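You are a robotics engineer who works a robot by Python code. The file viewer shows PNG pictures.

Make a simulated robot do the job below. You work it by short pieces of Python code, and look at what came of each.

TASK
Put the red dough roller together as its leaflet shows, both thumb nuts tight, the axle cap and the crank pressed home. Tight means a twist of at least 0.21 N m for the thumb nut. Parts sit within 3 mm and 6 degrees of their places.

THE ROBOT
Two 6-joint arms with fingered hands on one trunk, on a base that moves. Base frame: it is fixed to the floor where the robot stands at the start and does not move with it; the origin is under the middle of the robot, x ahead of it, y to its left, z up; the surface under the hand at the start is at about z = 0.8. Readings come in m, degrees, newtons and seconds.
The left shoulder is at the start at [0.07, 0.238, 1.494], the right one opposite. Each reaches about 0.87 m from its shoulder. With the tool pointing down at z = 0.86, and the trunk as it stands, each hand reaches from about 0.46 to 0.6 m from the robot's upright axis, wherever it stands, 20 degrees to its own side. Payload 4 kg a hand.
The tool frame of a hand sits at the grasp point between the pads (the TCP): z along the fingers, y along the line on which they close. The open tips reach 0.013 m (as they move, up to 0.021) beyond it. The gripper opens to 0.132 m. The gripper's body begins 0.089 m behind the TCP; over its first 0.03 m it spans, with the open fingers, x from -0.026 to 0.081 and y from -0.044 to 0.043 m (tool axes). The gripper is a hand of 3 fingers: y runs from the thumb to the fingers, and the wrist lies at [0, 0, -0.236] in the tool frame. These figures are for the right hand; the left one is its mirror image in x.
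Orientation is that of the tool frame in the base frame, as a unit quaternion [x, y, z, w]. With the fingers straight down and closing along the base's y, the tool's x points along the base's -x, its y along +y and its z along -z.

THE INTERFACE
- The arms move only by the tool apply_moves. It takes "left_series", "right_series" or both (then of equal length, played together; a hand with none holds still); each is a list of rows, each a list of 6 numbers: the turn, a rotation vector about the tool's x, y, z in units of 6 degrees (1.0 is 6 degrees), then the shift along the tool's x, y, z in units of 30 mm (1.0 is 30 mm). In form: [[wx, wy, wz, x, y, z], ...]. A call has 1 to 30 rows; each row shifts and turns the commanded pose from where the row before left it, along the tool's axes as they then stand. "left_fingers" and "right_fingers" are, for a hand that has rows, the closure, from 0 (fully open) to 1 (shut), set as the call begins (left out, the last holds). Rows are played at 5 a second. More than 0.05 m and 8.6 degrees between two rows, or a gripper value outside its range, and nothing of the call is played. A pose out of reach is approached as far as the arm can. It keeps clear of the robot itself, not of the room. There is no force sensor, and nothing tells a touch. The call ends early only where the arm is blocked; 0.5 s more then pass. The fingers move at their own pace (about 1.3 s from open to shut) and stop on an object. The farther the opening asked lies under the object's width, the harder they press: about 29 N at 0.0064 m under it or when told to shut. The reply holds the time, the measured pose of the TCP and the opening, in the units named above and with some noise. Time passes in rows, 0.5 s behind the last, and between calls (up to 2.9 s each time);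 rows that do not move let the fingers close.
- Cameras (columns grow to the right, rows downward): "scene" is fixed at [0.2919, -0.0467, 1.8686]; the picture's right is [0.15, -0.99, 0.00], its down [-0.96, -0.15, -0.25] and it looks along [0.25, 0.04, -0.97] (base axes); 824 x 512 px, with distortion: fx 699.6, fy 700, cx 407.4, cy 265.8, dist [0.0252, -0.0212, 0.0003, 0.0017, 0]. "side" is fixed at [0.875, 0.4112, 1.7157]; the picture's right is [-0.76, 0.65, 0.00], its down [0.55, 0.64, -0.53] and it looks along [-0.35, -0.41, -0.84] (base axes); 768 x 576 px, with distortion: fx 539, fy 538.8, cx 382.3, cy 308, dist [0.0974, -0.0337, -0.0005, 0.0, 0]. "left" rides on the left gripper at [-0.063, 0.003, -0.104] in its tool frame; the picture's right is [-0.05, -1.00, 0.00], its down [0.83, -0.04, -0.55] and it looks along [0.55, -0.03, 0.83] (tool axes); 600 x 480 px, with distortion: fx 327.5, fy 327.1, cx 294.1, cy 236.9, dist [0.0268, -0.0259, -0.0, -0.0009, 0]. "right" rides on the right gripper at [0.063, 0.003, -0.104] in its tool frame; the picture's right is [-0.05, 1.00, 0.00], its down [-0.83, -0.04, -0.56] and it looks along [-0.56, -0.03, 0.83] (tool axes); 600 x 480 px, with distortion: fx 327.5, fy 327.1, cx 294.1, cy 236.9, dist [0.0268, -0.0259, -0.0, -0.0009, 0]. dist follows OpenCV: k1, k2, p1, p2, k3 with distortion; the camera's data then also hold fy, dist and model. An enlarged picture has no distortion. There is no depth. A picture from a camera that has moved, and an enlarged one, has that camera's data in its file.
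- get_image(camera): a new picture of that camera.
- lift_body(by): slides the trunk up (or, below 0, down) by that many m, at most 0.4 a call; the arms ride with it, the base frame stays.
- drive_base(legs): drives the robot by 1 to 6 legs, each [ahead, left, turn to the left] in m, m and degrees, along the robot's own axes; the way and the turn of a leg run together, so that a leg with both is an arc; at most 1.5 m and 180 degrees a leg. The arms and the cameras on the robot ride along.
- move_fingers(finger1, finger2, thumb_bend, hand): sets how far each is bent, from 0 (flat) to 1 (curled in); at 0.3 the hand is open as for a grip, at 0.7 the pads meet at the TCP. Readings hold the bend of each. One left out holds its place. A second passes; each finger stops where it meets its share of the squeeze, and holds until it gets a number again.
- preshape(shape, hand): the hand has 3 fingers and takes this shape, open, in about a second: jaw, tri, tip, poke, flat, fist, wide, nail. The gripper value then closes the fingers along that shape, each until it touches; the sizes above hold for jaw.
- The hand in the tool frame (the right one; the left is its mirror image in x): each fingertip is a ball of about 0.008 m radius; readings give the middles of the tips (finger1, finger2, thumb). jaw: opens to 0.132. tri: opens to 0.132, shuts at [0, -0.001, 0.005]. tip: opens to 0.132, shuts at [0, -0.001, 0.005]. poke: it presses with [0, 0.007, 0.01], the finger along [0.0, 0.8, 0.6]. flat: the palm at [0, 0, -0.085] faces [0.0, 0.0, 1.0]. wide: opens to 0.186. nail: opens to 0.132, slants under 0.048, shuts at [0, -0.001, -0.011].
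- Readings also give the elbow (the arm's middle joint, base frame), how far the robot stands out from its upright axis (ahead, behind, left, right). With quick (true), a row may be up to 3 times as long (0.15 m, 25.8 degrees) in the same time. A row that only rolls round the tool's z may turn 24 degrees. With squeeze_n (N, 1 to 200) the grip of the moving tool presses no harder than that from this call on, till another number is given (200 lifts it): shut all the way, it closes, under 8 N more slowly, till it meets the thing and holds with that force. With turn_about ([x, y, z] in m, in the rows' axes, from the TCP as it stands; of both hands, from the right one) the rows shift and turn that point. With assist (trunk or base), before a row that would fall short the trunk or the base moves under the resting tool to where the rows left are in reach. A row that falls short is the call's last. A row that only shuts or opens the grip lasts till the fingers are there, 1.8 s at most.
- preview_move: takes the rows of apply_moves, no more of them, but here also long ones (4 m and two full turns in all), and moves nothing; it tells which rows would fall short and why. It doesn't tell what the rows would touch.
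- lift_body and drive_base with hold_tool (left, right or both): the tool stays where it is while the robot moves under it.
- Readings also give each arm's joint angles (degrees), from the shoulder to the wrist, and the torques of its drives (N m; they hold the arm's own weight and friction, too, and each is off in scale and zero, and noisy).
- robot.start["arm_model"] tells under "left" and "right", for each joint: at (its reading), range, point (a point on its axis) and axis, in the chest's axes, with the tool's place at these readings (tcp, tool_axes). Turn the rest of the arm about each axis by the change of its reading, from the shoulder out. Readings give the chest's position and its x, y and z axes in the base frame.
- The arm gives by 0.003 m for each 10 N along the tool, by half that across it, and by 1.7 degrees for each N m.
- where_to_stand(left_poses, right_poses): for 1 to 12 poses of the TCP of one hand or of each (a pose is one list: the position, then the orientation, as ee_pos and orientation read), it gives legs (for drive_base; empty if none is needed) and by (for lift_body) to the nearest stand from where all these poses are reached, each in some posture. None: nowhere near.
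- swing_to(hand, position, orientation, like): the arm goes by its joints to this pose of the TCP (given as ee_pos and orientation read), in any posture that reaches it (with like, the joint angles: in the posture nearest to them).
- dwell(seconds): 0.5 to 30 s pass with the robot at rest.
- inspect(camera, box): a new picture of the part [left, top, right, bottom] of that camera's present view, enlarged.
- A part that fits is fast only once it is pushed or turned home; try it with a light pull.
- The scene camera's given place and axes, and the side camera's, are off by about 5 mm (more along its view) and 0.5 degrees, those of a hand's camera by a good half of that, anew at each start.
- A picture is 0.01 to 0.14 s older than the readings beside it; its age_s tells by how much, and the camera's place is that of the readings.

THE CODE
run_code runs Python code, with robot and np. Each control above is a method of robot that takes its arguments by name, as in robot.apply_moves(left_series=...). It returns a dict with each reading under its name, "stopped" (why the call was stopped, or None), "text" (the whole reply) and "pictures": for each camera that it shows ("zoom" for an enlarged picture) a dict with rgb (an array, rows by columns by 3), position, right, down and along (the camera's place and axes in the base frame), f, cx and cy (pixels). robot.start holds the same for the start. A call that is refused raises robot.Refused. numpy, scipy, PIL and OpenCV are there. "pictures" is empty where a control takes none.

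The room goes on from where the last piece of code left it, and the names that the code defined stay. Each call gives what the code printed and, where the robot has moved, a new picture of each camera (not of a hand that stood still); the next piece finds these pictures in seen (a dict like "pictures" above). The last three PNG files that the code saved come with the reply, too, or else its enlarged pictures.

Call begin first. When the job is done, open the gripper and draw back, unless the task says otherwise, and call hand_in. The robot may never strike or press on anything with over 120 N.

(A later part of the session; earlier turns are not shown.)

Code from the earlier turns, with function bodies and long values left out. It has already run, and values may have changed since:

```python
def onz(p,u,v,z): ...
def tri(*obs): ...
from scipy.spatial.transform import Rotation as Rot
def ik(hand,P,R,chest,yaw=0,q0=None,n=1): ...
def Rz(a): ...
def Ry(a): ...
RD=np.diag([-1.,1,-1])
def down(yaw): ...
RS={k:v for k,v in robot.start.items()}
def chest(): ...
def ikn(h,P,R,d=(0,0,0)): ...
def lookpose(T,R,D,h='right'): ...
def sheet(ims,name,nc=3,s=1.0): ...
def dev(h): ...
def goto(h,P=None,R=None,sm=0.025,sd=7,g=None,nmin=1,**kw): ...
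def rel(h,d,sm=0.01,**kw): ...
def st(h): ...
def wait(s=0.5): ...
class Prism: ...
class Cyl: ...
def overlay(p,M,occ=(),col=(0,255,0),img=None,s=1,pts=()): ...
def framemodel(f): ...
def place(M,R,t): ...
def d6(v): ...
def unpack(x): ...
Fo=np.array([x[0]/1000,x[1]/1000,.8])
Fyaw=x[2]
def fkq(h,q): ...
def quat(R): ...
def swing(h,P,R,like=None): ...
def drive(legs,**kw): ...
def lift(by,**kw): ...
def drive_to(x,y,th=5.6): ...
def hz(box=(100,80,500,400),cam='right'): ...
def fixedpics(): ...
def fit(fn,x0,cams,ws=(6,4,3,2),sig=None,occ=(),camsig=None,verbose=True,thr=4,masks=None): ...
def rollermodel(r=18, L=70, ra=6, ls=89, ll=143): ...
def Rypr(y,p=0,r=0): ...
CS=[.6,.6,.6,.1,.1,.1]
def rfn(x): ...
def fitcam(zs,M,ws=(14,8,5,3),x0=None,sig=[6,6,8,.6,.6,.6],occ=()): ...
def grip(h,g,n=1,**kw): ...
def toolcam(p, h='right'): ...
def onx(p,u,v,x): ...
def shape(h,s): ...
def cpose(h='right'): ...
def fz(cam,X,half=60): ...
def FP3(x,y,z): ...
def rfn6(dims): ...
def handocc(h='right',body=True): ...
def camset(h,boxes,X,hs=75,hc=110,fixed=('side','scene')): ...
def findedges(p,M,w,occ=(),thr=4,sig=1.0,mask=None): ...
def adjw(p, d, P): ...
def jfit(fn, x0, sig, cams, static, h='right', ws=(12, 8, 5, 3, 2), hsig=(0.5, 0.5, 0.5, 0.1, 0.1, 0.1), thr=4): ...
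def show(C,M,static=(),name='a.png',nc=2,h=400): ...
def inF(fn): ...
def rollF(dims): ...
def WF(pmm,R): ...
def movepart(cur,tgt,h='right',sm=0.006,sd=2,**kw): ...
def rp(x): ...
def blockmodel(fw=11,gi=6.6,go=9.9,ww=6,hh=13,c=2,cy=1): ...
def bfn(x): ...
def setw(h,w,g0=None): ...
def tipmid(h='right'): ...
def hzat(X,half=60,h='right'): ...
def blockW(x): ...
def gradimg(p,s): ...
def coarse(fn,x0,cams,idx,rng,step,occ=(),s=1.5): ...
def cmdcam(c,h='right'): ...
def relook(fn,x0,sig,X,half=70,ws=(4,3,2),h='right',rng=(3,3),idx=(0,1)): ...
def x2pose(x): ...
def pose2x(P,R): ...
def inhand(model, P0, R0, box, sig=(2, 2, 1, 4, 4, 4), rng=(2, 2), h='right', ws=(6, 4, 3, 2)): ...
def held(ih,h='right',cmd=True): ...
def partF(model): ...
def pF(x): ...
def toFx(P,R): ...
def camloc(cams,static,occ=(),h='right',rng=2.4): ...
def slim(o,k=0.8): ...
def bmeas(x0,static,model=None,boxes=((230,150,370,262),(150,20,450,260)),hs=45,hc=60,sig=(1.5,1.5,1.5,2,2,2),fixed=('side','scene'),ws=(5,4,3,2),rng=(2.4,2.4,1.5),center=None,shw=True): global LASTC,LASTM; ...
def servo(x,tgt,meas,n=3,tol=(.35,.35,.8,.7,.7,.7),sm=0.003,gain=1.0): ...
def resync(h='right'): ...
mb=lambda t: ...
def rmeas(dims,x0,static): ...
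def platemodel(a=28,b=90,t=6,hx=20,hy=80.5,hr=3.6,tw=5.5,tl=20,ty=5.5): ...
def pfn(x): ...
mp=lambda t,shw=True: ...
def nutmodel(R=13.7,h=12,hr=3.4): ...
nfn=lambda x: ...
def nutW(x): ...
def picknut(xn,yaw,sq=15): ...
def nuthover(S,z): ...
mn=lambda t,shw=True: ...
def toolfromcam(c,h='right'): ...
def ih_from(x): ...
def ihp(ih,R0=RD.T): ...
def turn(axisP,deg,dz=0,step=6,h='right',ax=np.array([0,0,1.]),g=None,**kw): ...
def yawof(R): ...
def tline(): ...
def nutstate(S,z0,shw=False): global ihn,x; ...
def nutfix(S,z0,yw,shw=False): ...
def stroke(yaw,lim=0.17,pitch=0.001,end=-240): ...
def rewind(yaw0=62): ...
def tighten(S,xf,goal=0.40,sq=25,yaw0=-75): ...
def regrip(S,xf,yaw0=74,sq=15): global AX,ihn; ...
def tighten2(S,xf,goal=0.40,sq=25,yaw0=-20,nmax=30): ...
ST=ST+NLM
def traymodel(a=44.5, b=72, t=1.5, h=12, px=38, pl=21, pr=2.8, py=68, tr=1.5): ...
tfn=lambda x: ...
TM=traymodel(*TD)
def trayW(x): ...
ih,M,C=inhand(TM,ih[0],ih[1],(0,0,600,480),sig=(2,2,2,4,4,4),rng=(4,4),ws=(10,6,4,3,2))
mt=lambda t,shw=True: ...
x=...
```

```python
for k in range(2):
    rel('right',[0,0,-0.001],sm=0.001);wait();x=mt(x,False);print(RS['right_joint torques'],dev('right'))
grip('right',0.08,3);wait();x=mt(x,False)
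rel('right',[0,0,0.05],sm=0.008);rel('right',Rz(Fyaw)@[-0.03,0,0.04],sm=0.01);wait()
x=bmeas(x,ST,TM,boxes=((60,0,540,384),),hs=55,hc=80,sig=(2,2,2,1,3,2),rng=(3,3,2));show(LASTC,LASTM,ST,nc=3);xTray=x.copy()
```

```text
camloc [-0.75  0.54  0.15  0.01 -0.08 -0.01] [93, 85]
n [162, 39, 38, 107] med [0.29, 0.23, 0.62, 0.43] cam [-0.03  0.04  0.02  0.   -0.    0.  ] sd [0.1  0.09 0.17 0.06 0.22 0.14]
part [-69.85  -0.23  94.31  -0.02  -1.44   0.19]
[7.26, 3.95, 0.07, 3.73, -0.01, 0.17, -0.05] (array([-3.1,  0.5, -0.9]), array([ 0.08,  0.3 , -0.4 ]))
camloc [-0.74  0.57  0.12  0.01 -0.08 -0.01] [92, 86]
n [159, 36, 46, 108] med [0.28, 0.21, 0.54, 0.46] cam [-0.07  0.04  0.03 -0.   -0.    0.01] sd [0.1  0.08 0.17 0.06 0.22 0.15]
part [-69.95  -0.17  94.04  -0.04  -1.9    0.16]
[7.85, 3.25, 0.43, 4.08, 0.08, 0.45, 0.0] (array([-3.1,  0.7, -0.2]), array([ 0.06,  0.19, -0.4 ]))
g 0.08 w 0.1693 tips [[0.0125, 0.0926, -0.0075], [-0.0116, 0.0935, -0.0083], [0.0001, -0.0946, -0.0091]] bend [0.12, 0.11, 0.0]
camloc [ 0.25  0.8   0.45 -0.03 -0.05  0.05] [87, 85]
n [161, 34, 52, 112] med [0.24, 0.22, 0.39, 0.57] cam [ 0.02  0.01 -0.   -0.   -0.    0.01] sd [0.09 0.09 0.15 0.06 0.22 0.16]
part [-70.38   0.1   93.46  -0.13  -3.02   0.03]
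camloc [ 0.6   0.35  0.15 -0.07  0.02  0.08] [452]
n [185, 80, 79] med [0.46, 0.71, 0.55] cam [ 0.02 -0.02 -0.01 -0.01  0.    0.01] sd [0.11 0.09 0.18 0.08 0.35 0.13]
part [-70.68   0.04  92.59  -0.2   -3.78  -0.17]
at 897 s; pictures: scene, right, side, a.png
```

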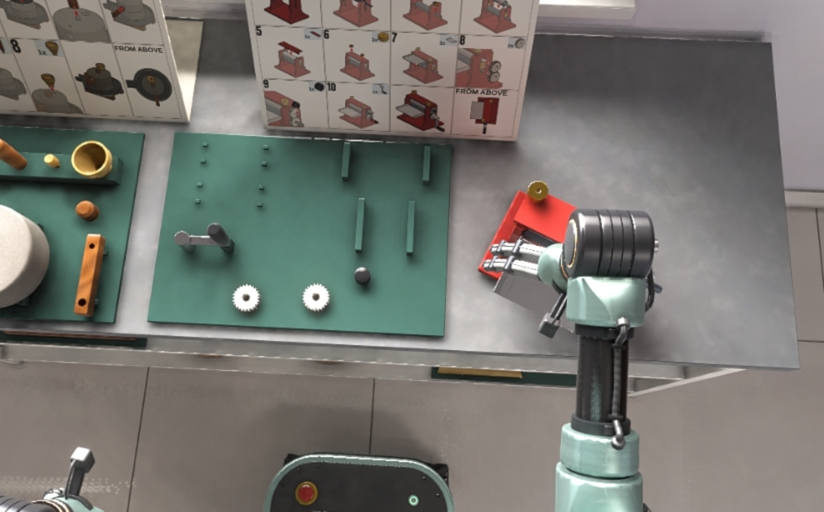

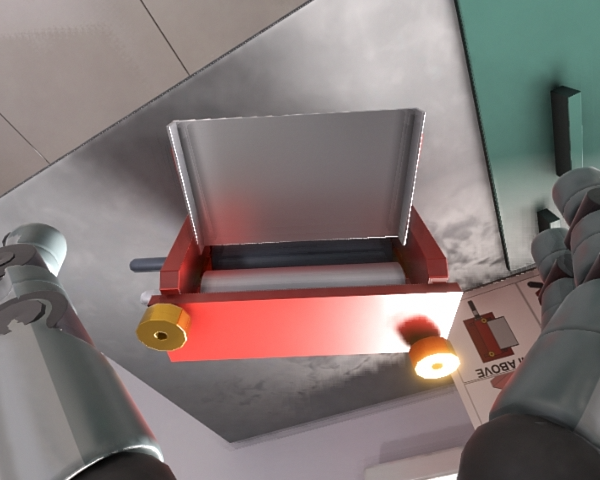

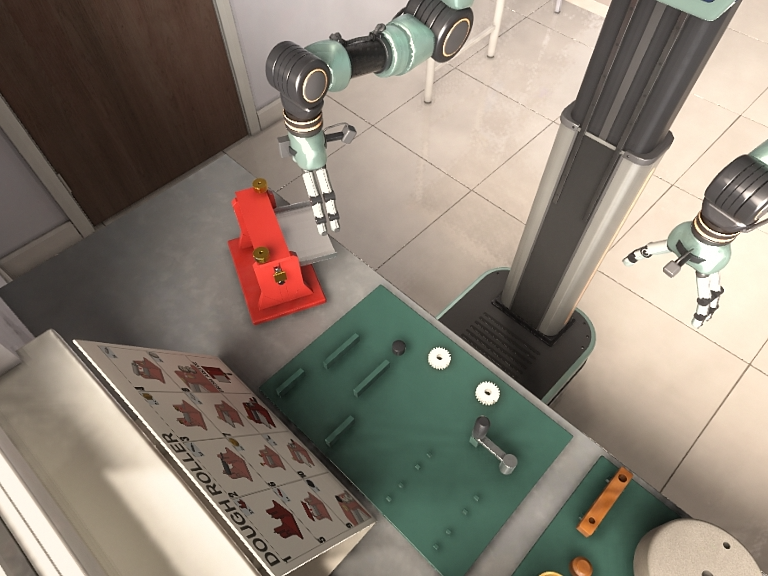

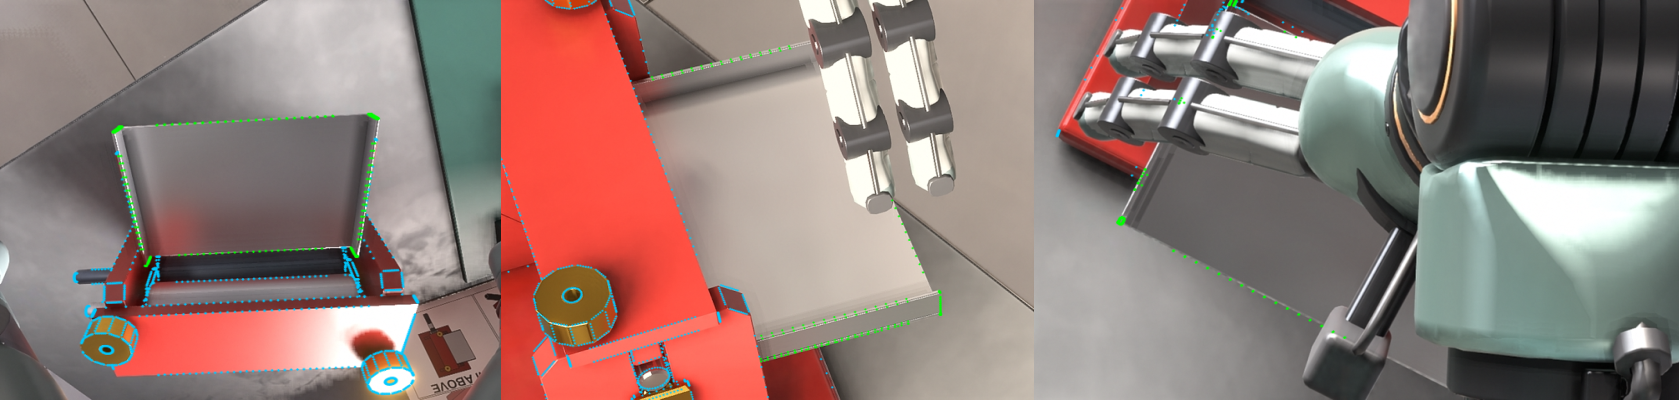

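```python
TRM=partF(TM)(xTray);ST=ST+TRM
shape('right','jaw');goto('right',[0.50,-0.20,1.03],down(-19));drive_to(0.03,0.33)
G1=np.array([0.495,0.128,0.815]);CP=np.array([0.5401,0.062,0.817]);gv=[];cv_=[];g2v=[]
for yaw,tl in ((-10,-10),(-100,0),(-190,0)):
    R=Rz(yaw)@Ry(tl)@RD;P=lookpose(G1+[0.01,-0.015,0],R,0.21);q,e=ikn('right',P,R);print(P,q,e)
    try: goto('right',P,R)
    except RuntimeError as ex: print(ex)
    wait();gv.append(hz(hzat(G1,55)));cv_.append(hz(hzat(CP,50)))
sheet([b['rgb'] for b in gv+cv_],'a.png',3,0.9)
```

```text
jaw 0.1318 [[0.0125, 0.075, 0.0052], [-0.0129, 0.0747, 0.0051], [0.0007, -0.0755, 0.0043]]
base [0.0322, 0.3294, 5.0]
[0.4408 0.1277 0.8745] [ -9.9  -2.    0.   95.3  -4.6 -75.8 -74.7] 0.0
[0.5177 0.166  0.885 ] [ 11.8  -4.1   0.   73.6  -4.  -85.5  16.2] 0.0
[0.558  0.1003 0.885 ] [ 18.6   4.4   0.   64.2   4.2 -83.1 103.1] 0.0
at 914 s; pictures: scene, right, left, side, a.png
```

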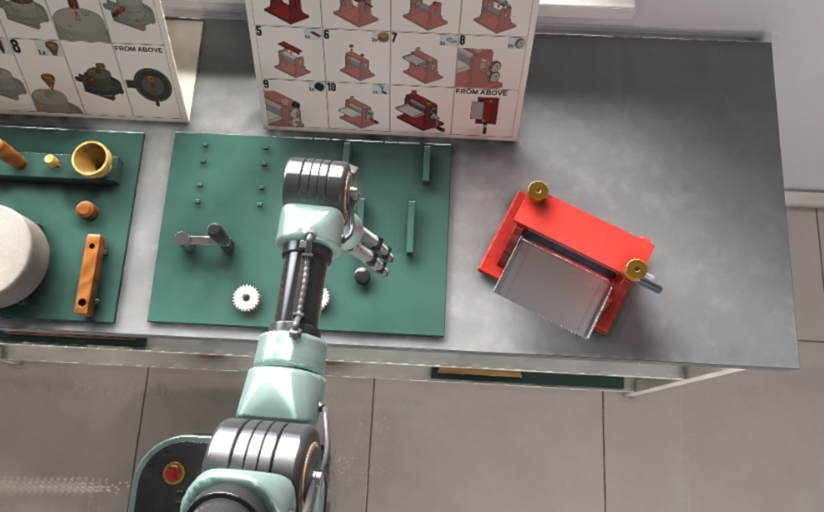

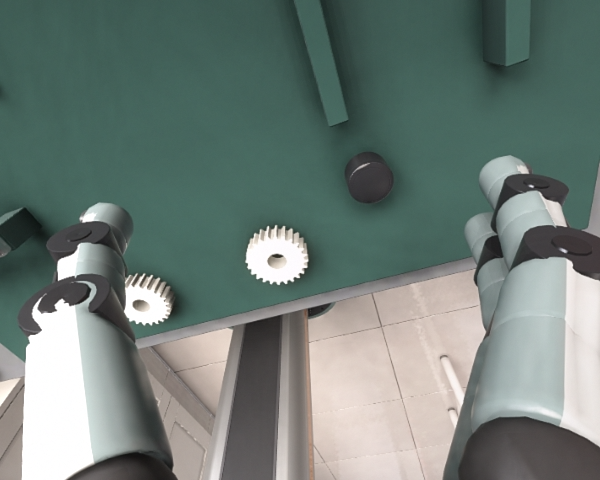

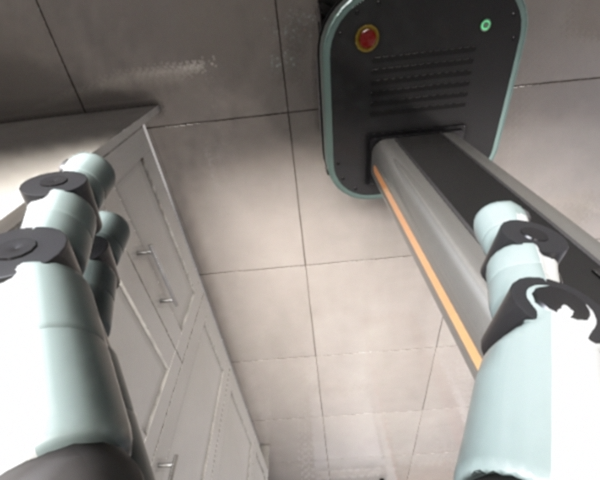

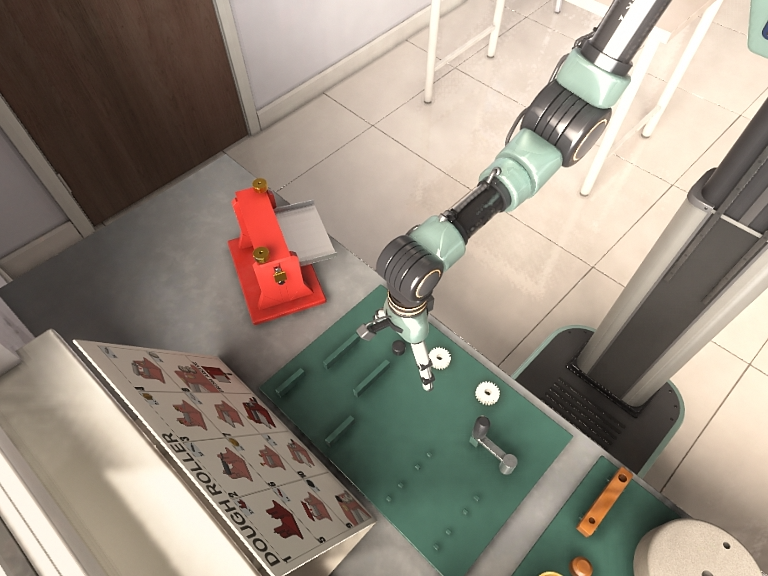

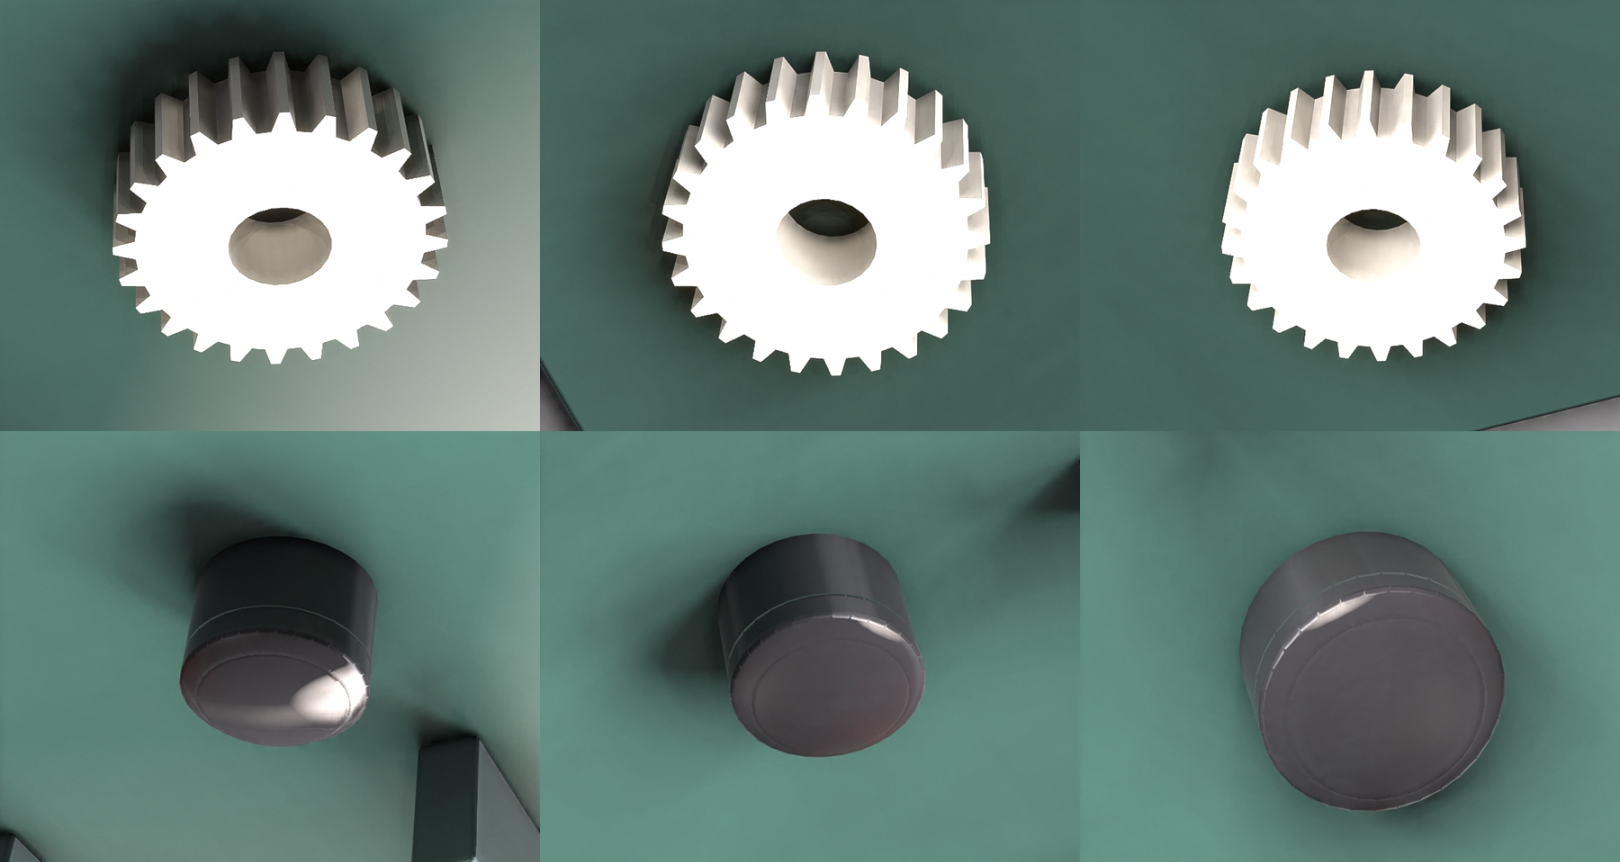

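```python
class Gear:
    def __init__(s,Rt,Rr,h,R=np.eye(3),t=np.zeros(3)): s.Rt,s.Rr,s.h,s.R,s.t=Rt,Rr,h,R,t;s.ns=1
    def tf(s,R,t): return Gear(s.Rt,s.Rr,s.h,R@s.R,R@s.t+t)
    def samples(s,c):
        a=np.arange(24)*np.pi/12;er=np.c_[np.cos(a),np.sin(a),0*a];et=np.c_[-np.sin(a),np.cos(a),0*a];P=[];T=[];z=np.array([0,0,1.])
        for zz in (0,-s.h):
            P.append(er*s.Rt+z*zz);T.append(et)
            for sg in (1,-1):
                A=er*s.Rt+sg*et*0.0005;B=er*s.Rr*0.995+sg*et*0.0016;P.append(A*.6+B*.4+z*zz);T.append(A-B)
        P.append(er*s.Rt+et*0.0005-z*s.h/2);T.append(np.tile(z,(24,1)));P.append(er*s.Rt-et*0.0005-z*s.h/2);T.append(np.tile(z,(24,1)))
        return np.vstack(P)@s.R.T+s.t,np.vstack(T)@s.R.T
    def planes(s): return Cyl(s.t,s.t-s.R[:,2]*s.h,(s.Rr+s.Rt)/2).planes()
def gearmodel(Rt=20.7,Rr=18,h=11.5,br=6.4):
    k=1e-3;return [Gear(Rt*k,Rr*k,h*k),Cyl([0,0,-h*k],[0,0,0],br*k,rims=(1,),sil=False,solid=False,nr=32)]
def capmodel(r=12.3,h=16): 
    k=1e-3;return [Cyl([0,0,-h*k],[0,0,0],r*k,nr=36,ns=8)]
k_=1/0.9
Xg,e=tri((gv[0],280*k_,246*k_),(gv[1],286*k_,242*k_),(gv[2],293*k_,245*k_));print(Xg,e)
v=onz(gv[1],296*k_,375*k_,Xg[2])-Xg;y0=np.degrees(np.arctan2(v[1],v[0]))%15;print(y0,np.linalg.norm(v))
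gfn=lambda x: place(gearmodel(*x[4:8]),Rz(x[3]),x[:3]/1000)
xg,M,C=fit(gfn,np.r_[Xg*1000,y0,20.7,18,11.5,6.4],gv,ws=(10,6,4,3),camsig=CS,sig=[2,2,2,3,1,1,2,1]);print(xg);show(C,M,nc=3,h=350)
Xc,e=tri((cv_[0],273*k_,256*k_),(cv_[1],288*k_,255*k_),(cv_[2],301*k_,268*k_));print(Xc,e)
cfn=lambda x: place(capmodel(*x[3:5]),np.eye(3),x[:3]/1000)
xc,M,C=fit(cfn,np.r_[Xc*1000,12.3,16],cv_,ws=(14,10,6,4,3),camsig=CS,sig=[2,2,2,1,2]);print(xc);show(C,M,name='b.png',nc=3,h=300)
```

```text
[0.4948 0.1272 0.8173] [0.0009, 0.0006, 0.0004]
2.7646347639044535 0.019902864477986826
n [163, 152, 137] med [0.21, 0.23, 0.25]
[494.462  127.4922 817.6377   3.4084  20.3936  17.9169  11.8604   6.2784]
[0.5384 0.0623 0.8212] [0.0012, 0.0006, 0.0008]
n [67, 70, 71] med [0.35, 0.49, 0.45]
[538.2232  62.5864 821.9453  12.2427  16.3373]
at 914 s; pictures: a.png, b.png
```

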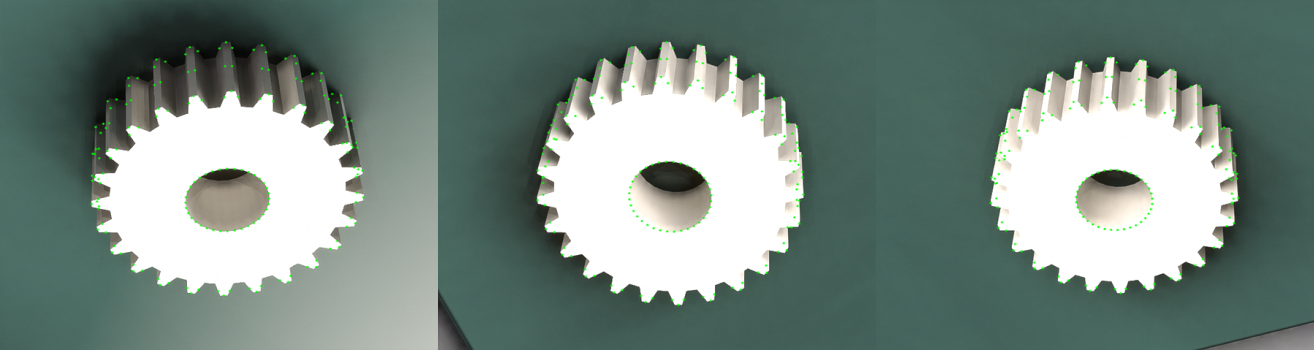

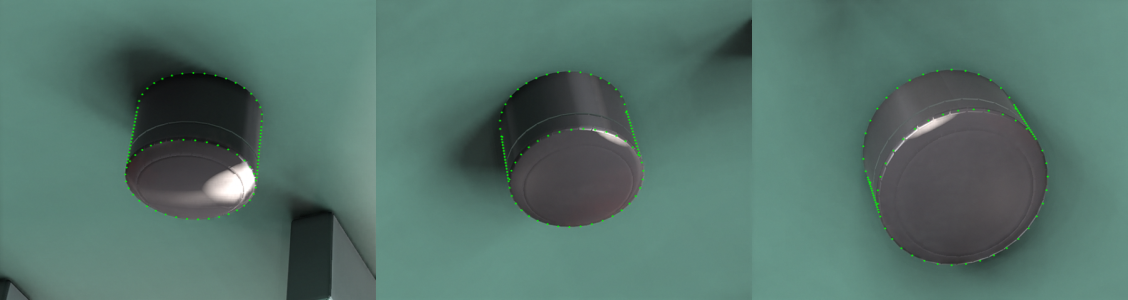

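```python
GM=gearmodel(*xg[4:8]);CM=capmodel(*xc[3:5])
def partW(model): return lambda x: place(model,Rypr(*x[3:6]),x[:3]/1000)
def pickround(model,x0,yaw,w,depth,yoff,sq=15,box=(210,130,390,274),R0=None):
    Nc=x0[:3]/1000;Rg=down(yaw)
    goto('right',Nc+[0,0,0.06],Rg);setw('right',w);resync()
    off=lambda: Rg@(tipmid()+[-0.0006,yoff,0])
    G=Nc+[0,0,-depth]-off();goto('right',G+[0,0,0.02],Rg,sm=0.01);wait();st('right');dz=[dev('right')[0][2]]
    x,M,C=relook(partW(model),x0,[2,2,.3,2,.01,.01],Nc,half=80);print(x-x0)
    G=np.r_[x[:2]/1000,Nc[2]]+[0,0,-depth]-off()
    goto('right',G+[0,0,0.012],Rg,sm=0.005);dz.append(dev('right')[0][2]);goto('right',G+[0,0,0.005],Rg,sm=0.004);dz.append(dev('right')[0][2])
    G[2]-=np.mean(dz)/1000;goto('right',G,Rg,sm=0.002);wait();st('right');a=hz((190,130,430,322))
    grip('right',1.0,squeeze_n=sq);wait(1);b=hz((190,130,430,322))
    rel('right',[0,0,0.03],sm=0.005);wait();st('right');print(RS['right_fingertips'])
    ih,M2,C2=inhand(model,np.array([-0.0006,yoff,0.0047-depth]),RD.T@Rz(x[3]-yaw),box)
    sheet([overlay(C[0],M),a['rgb'],b['rgb'],overlay(C2[0],M2)],'a.png',4,0.7)
    return ih
ih=pickround(GM,np.r_[xg[:4],0,0],xg[3]-105,0.05,0.0028,0.0014,sq=15)
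RH=np.c_[[0,0,1.],Rz(Fyaw)[:,0],Rz(Fyaw)[:,1]];print(np.linalg.det(RH))
for bx,by,cz in [(0.05,-0.2,1.49),(0.05,-0.2,1.35),(0.05,-0.3,1.35),(0.08,-0.3,1.40),(0.05,-0.35,1.40)]:
    print(bx,by,cz,[ik('right',FP3(0,Y,Z),RH,np.array([bx,by,cz]),5.6,[10,10,0,70,-70,-80,0]) for Y,Z in ((-95,82),(-190,160))])
```

```text
g 0.621 w 0.0499 [[0.012, 0.033, 0.0048], [-0.0117, 0.0325, 0.0048], [0.0015, -0.0343, 0.0035]]
right P [0.4923 0.1274 0.8382] eul [-101.9    0.     0. ] dev [-1.5  0.  -0.8] [ 0.    0.   -0.27] w 0.0499 q [7.2, 0.9, 0.0, 71.2, 0.8, -78.4, 17.0] tq [6.34, 1.12, 0.39, 3.94, 0.11, 0.11, -0.06]
n [157] med [0.24]
[-0.4841  0.053  -0.2005  0.309  -0.0001  0.0003]
right P [0.4928 0.1268 0.8226] eul [-102.    -0.1    0.3] dev [-0.5 -0.7  2.8] [-0.19 -0.31 -0.43] w 0.0483 q [8.3, 0.8, 0.0, 66.7, 0.6, -74.8, 17.0] tq [5.43, 0.92, 0.39, 2.43, 0.35, 0.34, -0.08]
g 1.0 w 0.0395 tips [[0.0118, 0.026, 0.0047], [-0.0118, 0.0289, 0.0058], [-0.0005, -0.0313, 0.0051]] bend [0.59, 0.57, 0.58]
right P [0.4928 0.1273 0.8488] eul [-101.9   -0.2    0. ] dev [-0.5 -0.2 -1. ] [-0.16  0.02 -0.34] w 0.0295 q [6.7, 0.9, 0.0, 73.9, 0.8, -80.5, 17.1] tq [6.76, 1.18, 0.1, 3.55, 0.09, 0.12, -0.04]
[[0.0122, 0.0218, 0.0048], [-0.0116, 0.021, 0.0049], [-0.0006, -0.0234, 0.0047]]
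n [94] med [0.2]
in hand [-0.0396 -0.0473  5.1133  0.9732 -0.0659 -1.1516]
0.9999999999999999
0.05 -0.2 1.49 [(array([ 24.5,  12.4,   0. ,  10.8, 111.1, -76.1, -52.5]), np.float64(0.0526)), (array([ 24.4,  22. ,   0. ,  10.8, 113.8, -92.8, -49.1]), np.float64(0.015))]
0.05 -0.2 1.35 [(array([ 12.1,  16.6,   0. ,  47.6, 114.2, -79.5, -28.9]), np.float64(0.0)), (array([ -0.9,  32.4,   0. ,  69.7, 128.4, -77.3, -18.2]), np.float64(0.0))]
0.05 -0.3 1.35 [(array([ 10.5,   6.4,   0. ,  54. , 106. , -71.6, -26.6]), np.float64(0.0)), (array([ -2.4,  21.1,   0. ,  80. , 115.9, -69.5, -12.4]), np.float64(0.0))]
0.08 -0.3 1.4 [(array([ 12.1,   5.6,   0. ,  40.6, 108.7, -74.7, -38.5]), np.float64(0.0)), (array([ -4.5,  18.9,   0. ,  73. , 116.9, -72.4, -21.4]), np.float64(0.0))]
0.05 -0.35 1.4 [(array([ 22.7,   0.9,   0. ,  24.7, 107.5, -72.9, -44.9]), np.float64(0.0)), (array([  1.1,  12.1,   0. ,  69.8, 109.4, -70.9, -19.6]), np.float64(0.0))]
at 929 s; pictures: scene, right, side, a.png
```

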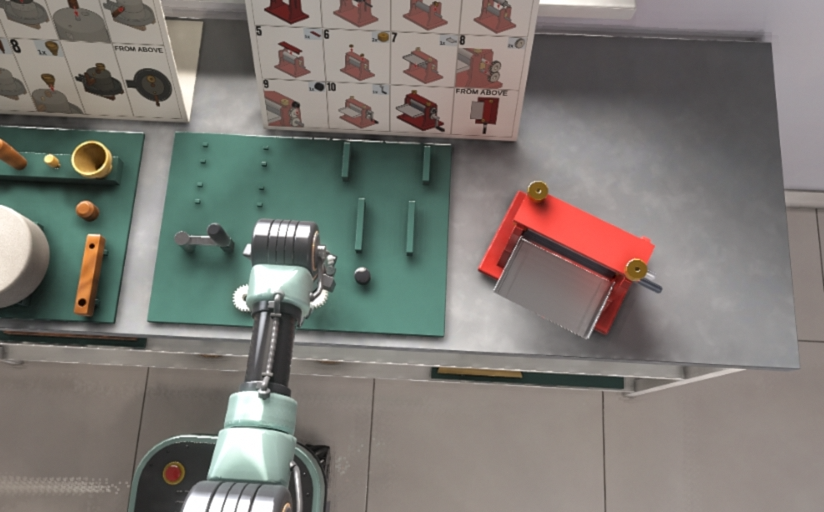

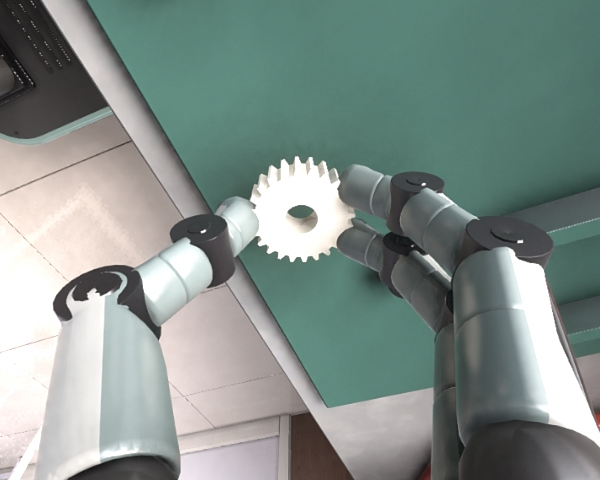

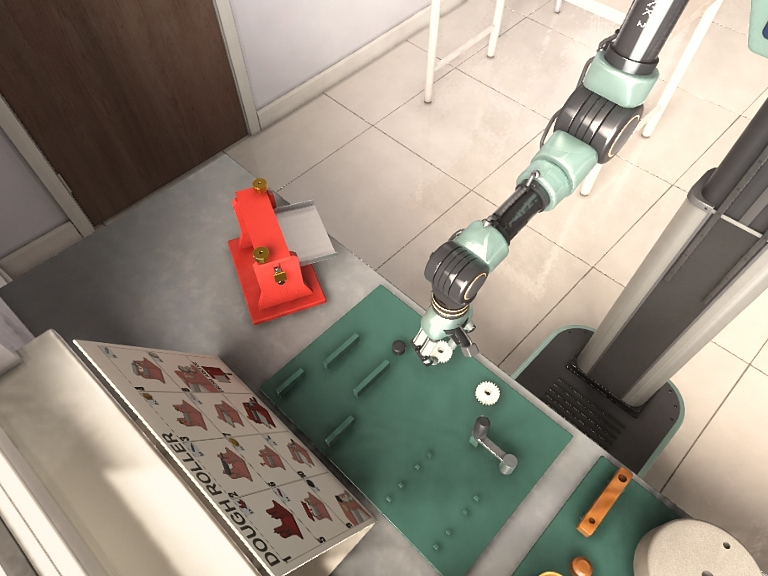

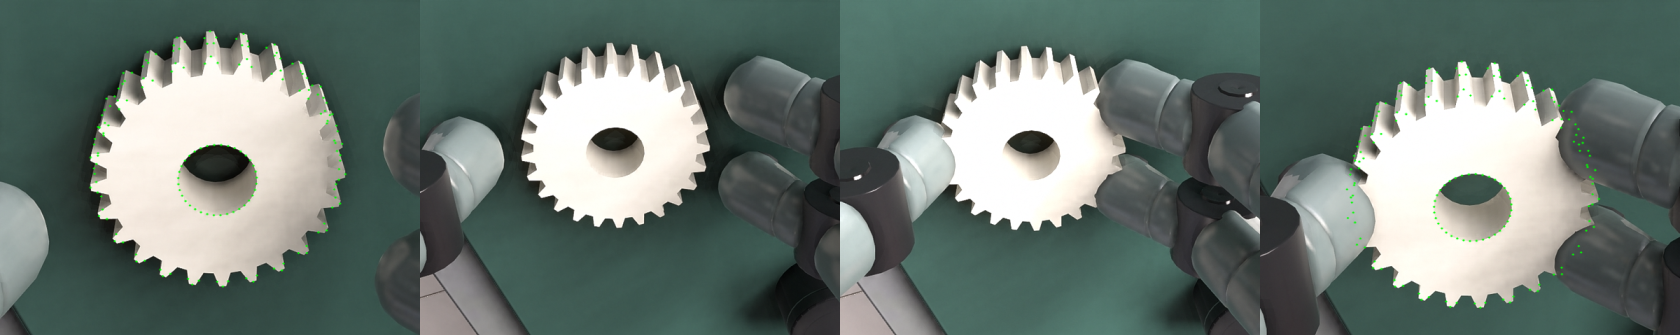

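```python
GB=(210,130,390,274)
rel('right',[0,0,0.02],sm=0.005);wait(3);ih,M,C=inhand(GM,ih[0],ih[1],GB);print(RS['right_gripper_width'])
assert ih[0][2]<0.0065
goto('right',[0.49,0.11,1.02],down(-109),sm=0.012);drive_to(0.06,-0.27)
ih,M,C=inhand(GM,ih[0],ih[1],GB);print(RS['right_gripper_width']);st('right')
def tiltR(a): return Rot.from_rotvec(Rz(Fyaw)[:,0]*np.radians(a)).as_matrix()@down(Fyaw-90)
print(np.round(tiltR(90)-RH,3).max())
for a,Y,Z,dz in [(0,-190,220,0),(30,-185,200,0),(60,-180,190,0),(60,-180,190,-.135),(75,-170,150,-.135),(90,-170,110,-.135),(90,-95,82,-.135),(90,-95,122,-.135)]:
    print(a,ik('right',FP3(0,Y,Z),tiltR(a),chest()+[0,0,dz],RS['robot x, y, heading'][2],[10,10,0,70,a,-80,0]))
```

```text
n [92] med [0.03]
in hand [-0.2037 -0.2972  5.2764 -0.3779  0.5209 -0.066 ]
0.0295
base [0.0588, -0.2703, 5.3]
n [78] med [0.04]
in hand [-0.2125 -0.2993  5.2646 -0.1606  0.0795 -0.1025]
0.0295
right P [ 0.5214 -0.4889  1.0191] eul [-109.    -0.3   -0.2] dev [0. 0. 0.] [0. 0. 0.] w 0.0295 q [6.1, 5.5, 0.0, 105.6, 5.7, -111.9, 25.9] tq [6.6, 2.35, 0.48, 4.08, 0.13, 0.08, -0.04]
-0.0
0 (array([  12.4,   -7.6,    0. ,   97.2,   -7.9, -109.6,   23.3]), np.float64(0.0))
30 (array([  2.4,  12. ,   0. ,  99.3,  38.9, -87.6,  28.4]), np.float64(0.0))
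60 (array([ -2.5,  20.8,   0. ,  83.7,  81.8, -66.8,   3.8]), np.float64(0.0))
60 (array([ -3.9,  32.2,   0. , 107.2,  84. , -67.9,  27.8]), np.float64(0.0))
75 (array([ -4.9,  25.8,   0. ,  91.5, 100.7, -65.1,   3.3]), np.float64(0.0))
90 (array([  0.6,  19.5,   0. ,  67.7, 116.7, -74.5, -21. ]), np.float64(0.0))
90 (array([  7.8,   9.8,   0. ,  57.3, 108.5, -73.2, -25.4]), np.float64(0.0))
90 (array([  4. ,  11.1,   0. ,  69.9, 107.2, -70.4, -16.6]), np.float64(0.0))
at 941 s; pictures: scene, right, left, side, 1366_zoom.png, 1370_zoom.png
```

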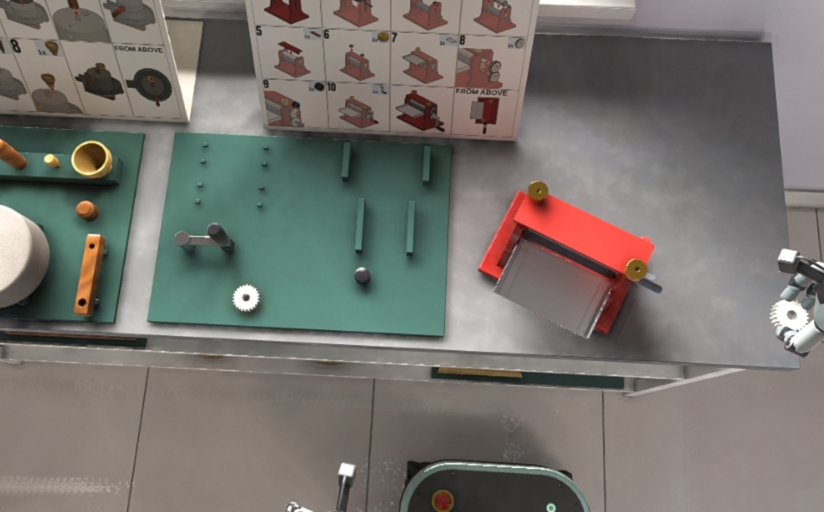

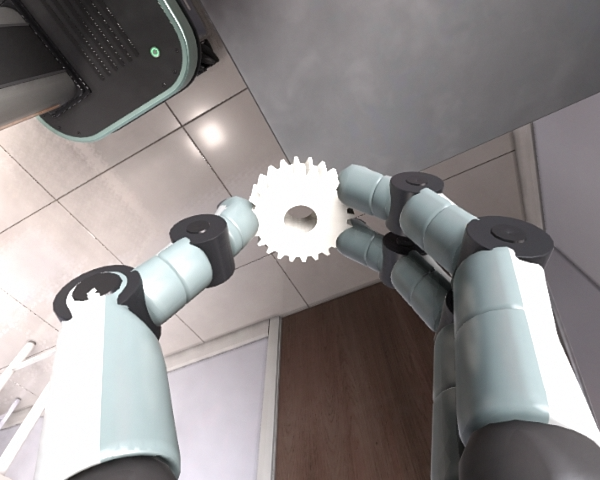

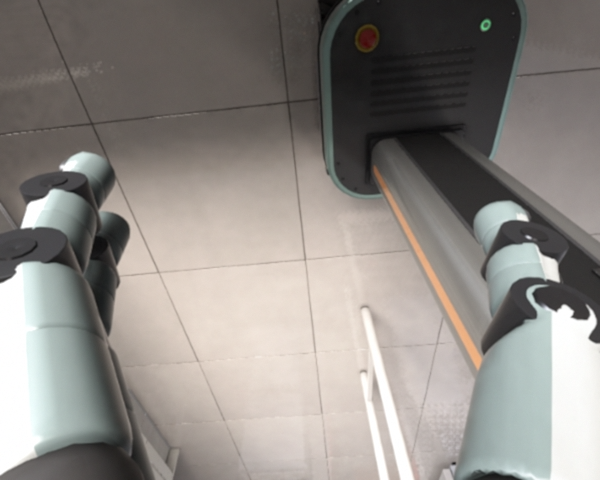

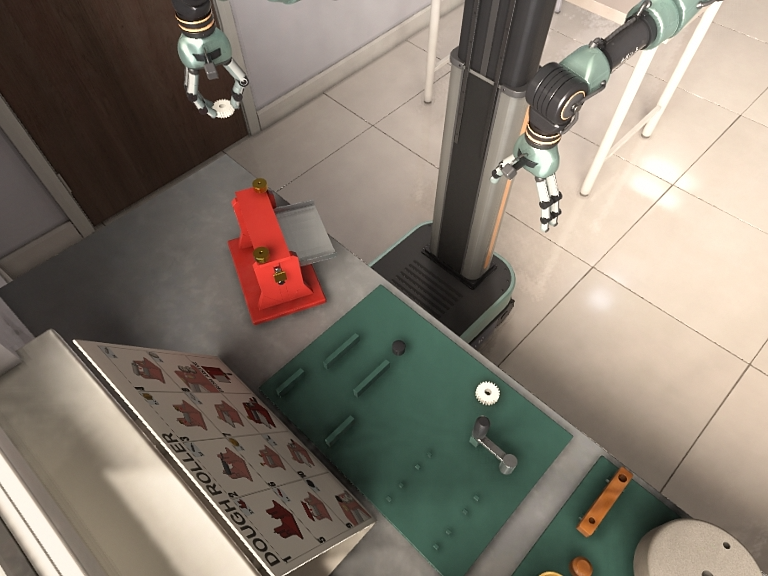

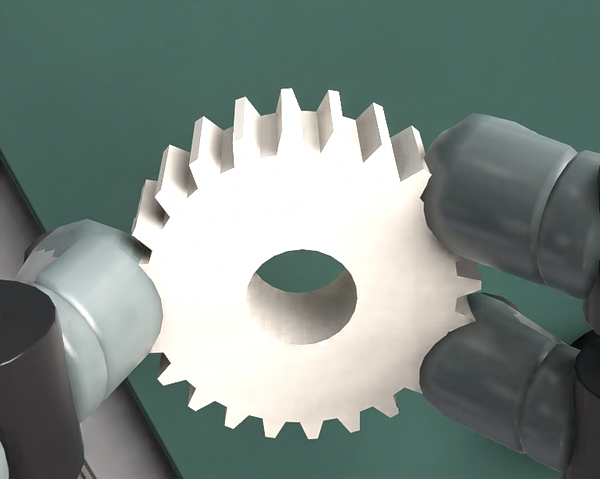

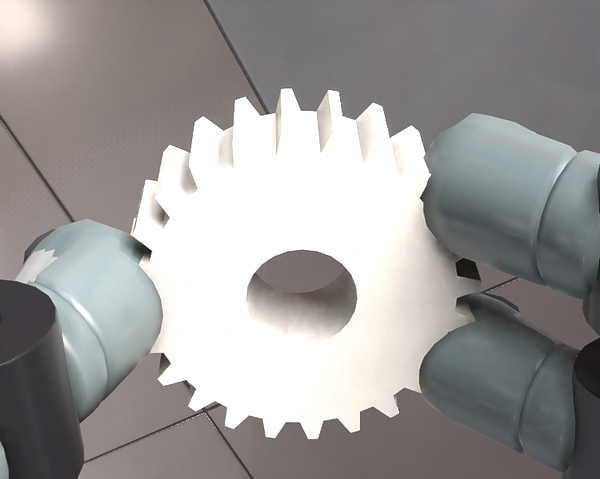

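```python
R0F=np.eye(3)
def partF(model):
    R0=R0F.copy();return inF(lambda x: place(model,R0@Rypr(*x[3:6]),x[:3]/1000))
def pF(x): return WF(x[:3],R0F@Rypr(*x[3:6]))
def toFx(P,R): return pose2x(Rz(Fyaw).T@(P-Fo),R0F.T@Rz(Fyaw).T@R)
RSIDE=Rz(Fyaw).T@RH@RD.T;R0F=RSIDE
def tipover(Y=-185):
    goto('right',FP3(0,Y-15,220),tiltR(0),sm=0.012,sd=4);goto('right',FP3(0,Y,210),tiltR(60),sm=0.012,sd=4)
    lift(1.352-chest()[2],hold_tool='right')
    goto('right',FP3(0,Y,140),tiltR(90),sm=0.012,sd=4);wait();resync()
tipover();st('right')
t=toFx(*held(ih));t[:3]=[0,-160,82.2];t[4:]=0;movepart(held(ih),pF(t),sm=0.008);wait();st('right')
mg=lambda t,shw=True: bmeas(t,ST,GM,boxes=(GB,(100,0,500,320)),hs=50,hc=60,sig=(1.5,1.5,1.5,2,2,2),shw=shw,rng=(3,2,3))
x=mg(t)
```

```text
chest [0.0598, -0.269, 1.3525]
right P [ 0.551  -0.4155  0.9401] eul [-178.2   89.7  -69.2] dev [-0.8  0.2  0.1] [0. 0. 0.] w 0.0294 q [-2.9, 23.2, 0.0, 74.9, 119.6, -72.5, -17.4] tq [4.54, 8.08, 0.74, 3.68, 0.84, -0.08, -0.02]
right P [ 0.5572 -0.3981  0.883 ] eul [-99.8  89.5   9.8] dev [-0.2 -0.6  0.5] [-0.05 -0.35 -0.14] w 0.0294 q [3.2, 17.3, 0.0, 59.1, 115.8, -76.2, -27.0] tq [5.26, 6.56, 0.33, 3.7, 0.82, -0.18, -0.04]
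camloc [ 0.15 -2.35 -1.68 -0.15 -0.04  0.06] [54, 311]
n [109, 114, 24, 101] med [0.26, 0.22, 0.26, 0.24] cam [ 0.01 -0.08 -0.   -0.   -0.    0.01] sd [0.06 0.05 0.08 0.12 0.18 0.17]
part [   0.56 -162.07   80.21  107.      0.18    0.31]
at 956 s; pictures: scene, right, left, side, a.png
```

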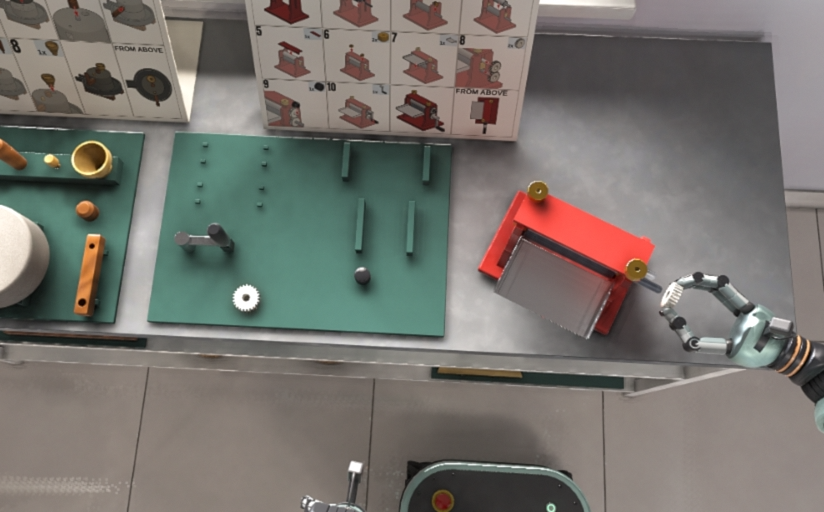

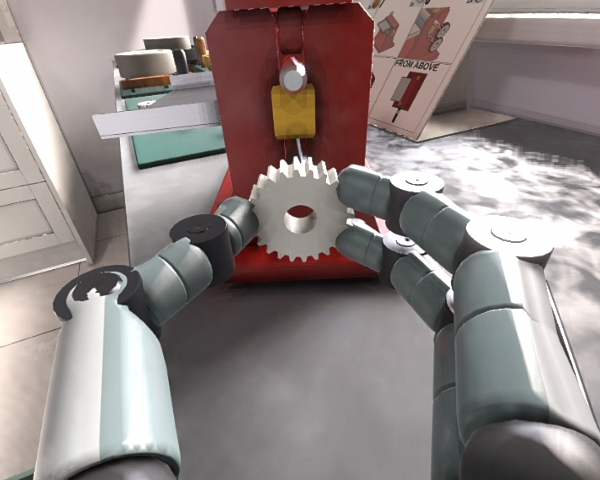

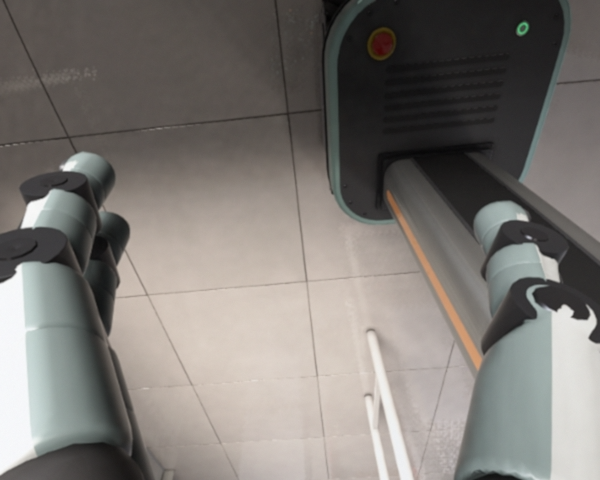

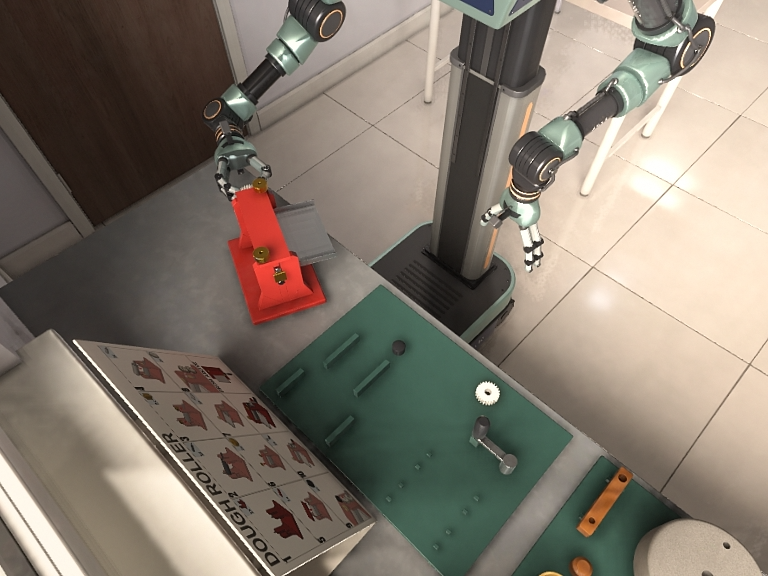

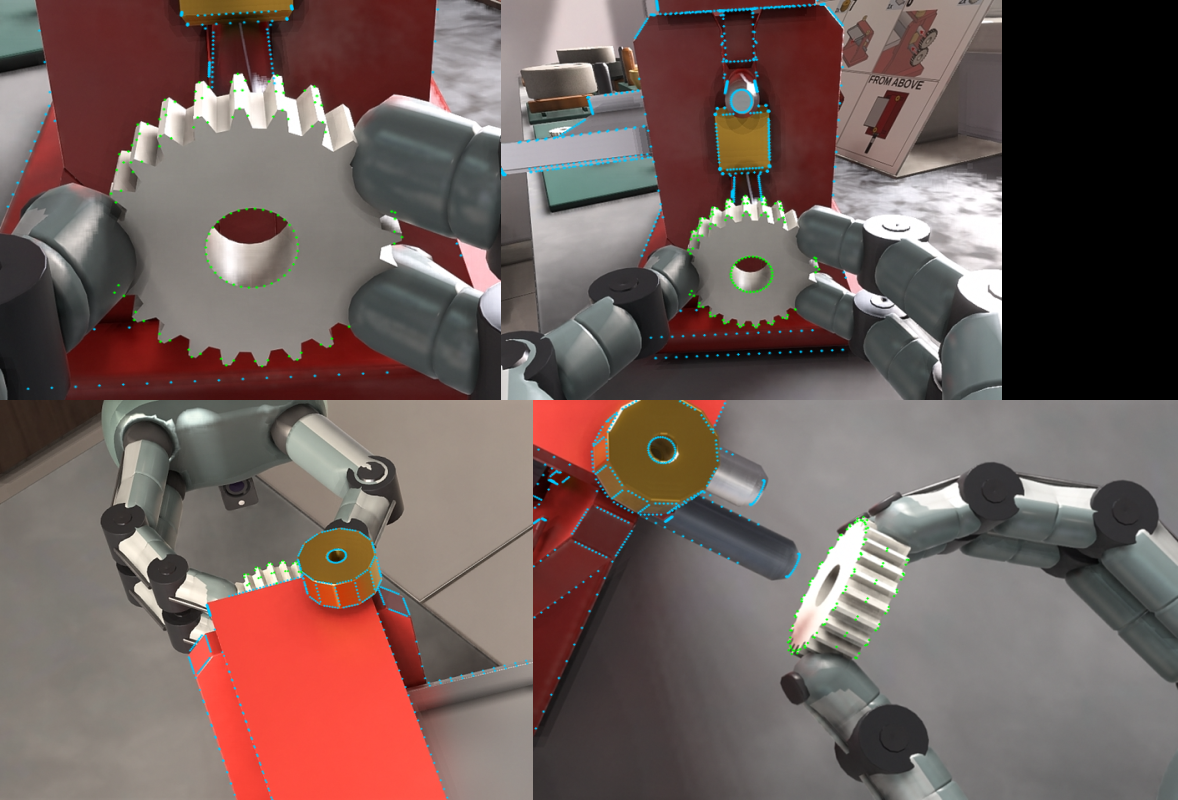

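```python
AXL=np.array([0.25,82.2]);AXU=np.array([0.15,121.8])
x=servo(x,[AXL[0],-153.5,AXL[1],x[3],0,0],lambda t: mg(t,False),n=3,tol=(.3,1.5,.3,3,.6,.6),gain=.6)
def advance(x,Ys,ax,meas,sm=0.0015):
    for Y in Ys:
        t=x.copy();t[1]=Y;t[0]=(t[0]+ax[0])/2;t[2]=(t[2]+ax[1])/2;t[4:]*=.5
        movepart(pF(x),pF(t),sm=sm);wait();x=meas(t);print('   ih',ihp(ih_from(x)),'tq',RS['right_joint torques'],'dev',dev('right')[0])
        if abs(x[1]-Y)>1.8 or abs(x[4:]).max()>2.5: print('lagging');break
    return x
x=advance(x,(-149,-145,-140),AXL,mg)
```

```text
camloc [ 0.3  -2.97 -1.55 -0.21 -0.07  0.02] [53, 311]
n [110, 112, 15, 98] med [0.24, 0.24, 0.26, 0.23] cam [ 0.04 -0.05 -0.   -0.01 -0.    0.01] sd [0.06 0.05 0.07 0.12 0.18 0.18]
part [   0.76 -153.19   81.93  107.01   -0.31    0.09]
camloc [ 0.32 -3.   -1.46 -0.21 -0.05  0.04] [53, 312]
n [111, 113, 15, 98] med [0.26, 0.23, 0.24, 0.23] cam [ 0.05 -0.06 -0.01 -0.01 -0.    0.01] sd [0.06 0.05 0.07 0.12 0.18 0.18]
part [   0.49 -153.5    82.1   106.98   -0.24    0.06]
camloc [-0.54 -1.9  -2.14 -0.09 -0.07  0.04] [48, 406]
n [109, 111, 8, 88] med [0.25, 0.24, 0.12, 0.24] cam [ 0.08  0.01 -0.01  0.   -0.    0.01] sd [0.06 0.06 0.07 0.12 0.19 0.19]
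part [   0.14 -149.63   82.35  107.18    0.28   -0.17]
   ih [  -0.38   -0.32    5.62   -0.09    1.18 -106.9 ] tq [5.19, 5.49, 0.25, 3.37, 0.84, -0.17, -0.05] dev [-0.5  1.4  0.7]
camloc [-0.47 -2.98 -1.2  -0.05 -0.06  0.02] [45, 397]
n [110, 114, 0, 94] med [0.25, 0.25, None, 0.25] cam [-0.01 -0.02 -0.01  0.   -0.    0.  ] sd [0.06 0.06 0.07 0.12 0.19 0.19]
part [   0.35 -144.5    82.23  107.2    -0.04    0.94]
   ih [  -0.31   -0.4     5.61   -1.25    1.93 -106.86] tq [4.77, 5.93, 0.34, 3.06, 0.53, -0.05, -0.03] dev [-0.1  1.3 -1. ]
camloc [-1.79 -2.35 -1.44 -0.07 -0.09  0.05] [39, 393]
n [108, 111, 0, 95] med [0.25, 0.24, None, 0.24] cam [-0.01 -0.04 -0.   -0.   -0.    0.  ] sd [0.06 0.06 0.07 0.12 0.19 0.19]
part [   0.41 -141.06   82.26  106.74   -0.53    0.65]
   ih [  -0.14   -0.44    5.37   -1.27    1.88 -106.83] tq [5.31, 5.49, 0.39, 2.97, 0.38, 0.08, -0.12] dev [-0.6  0.2 -0.6]
at 963 s; pictures: scene, right, side, a.png
```

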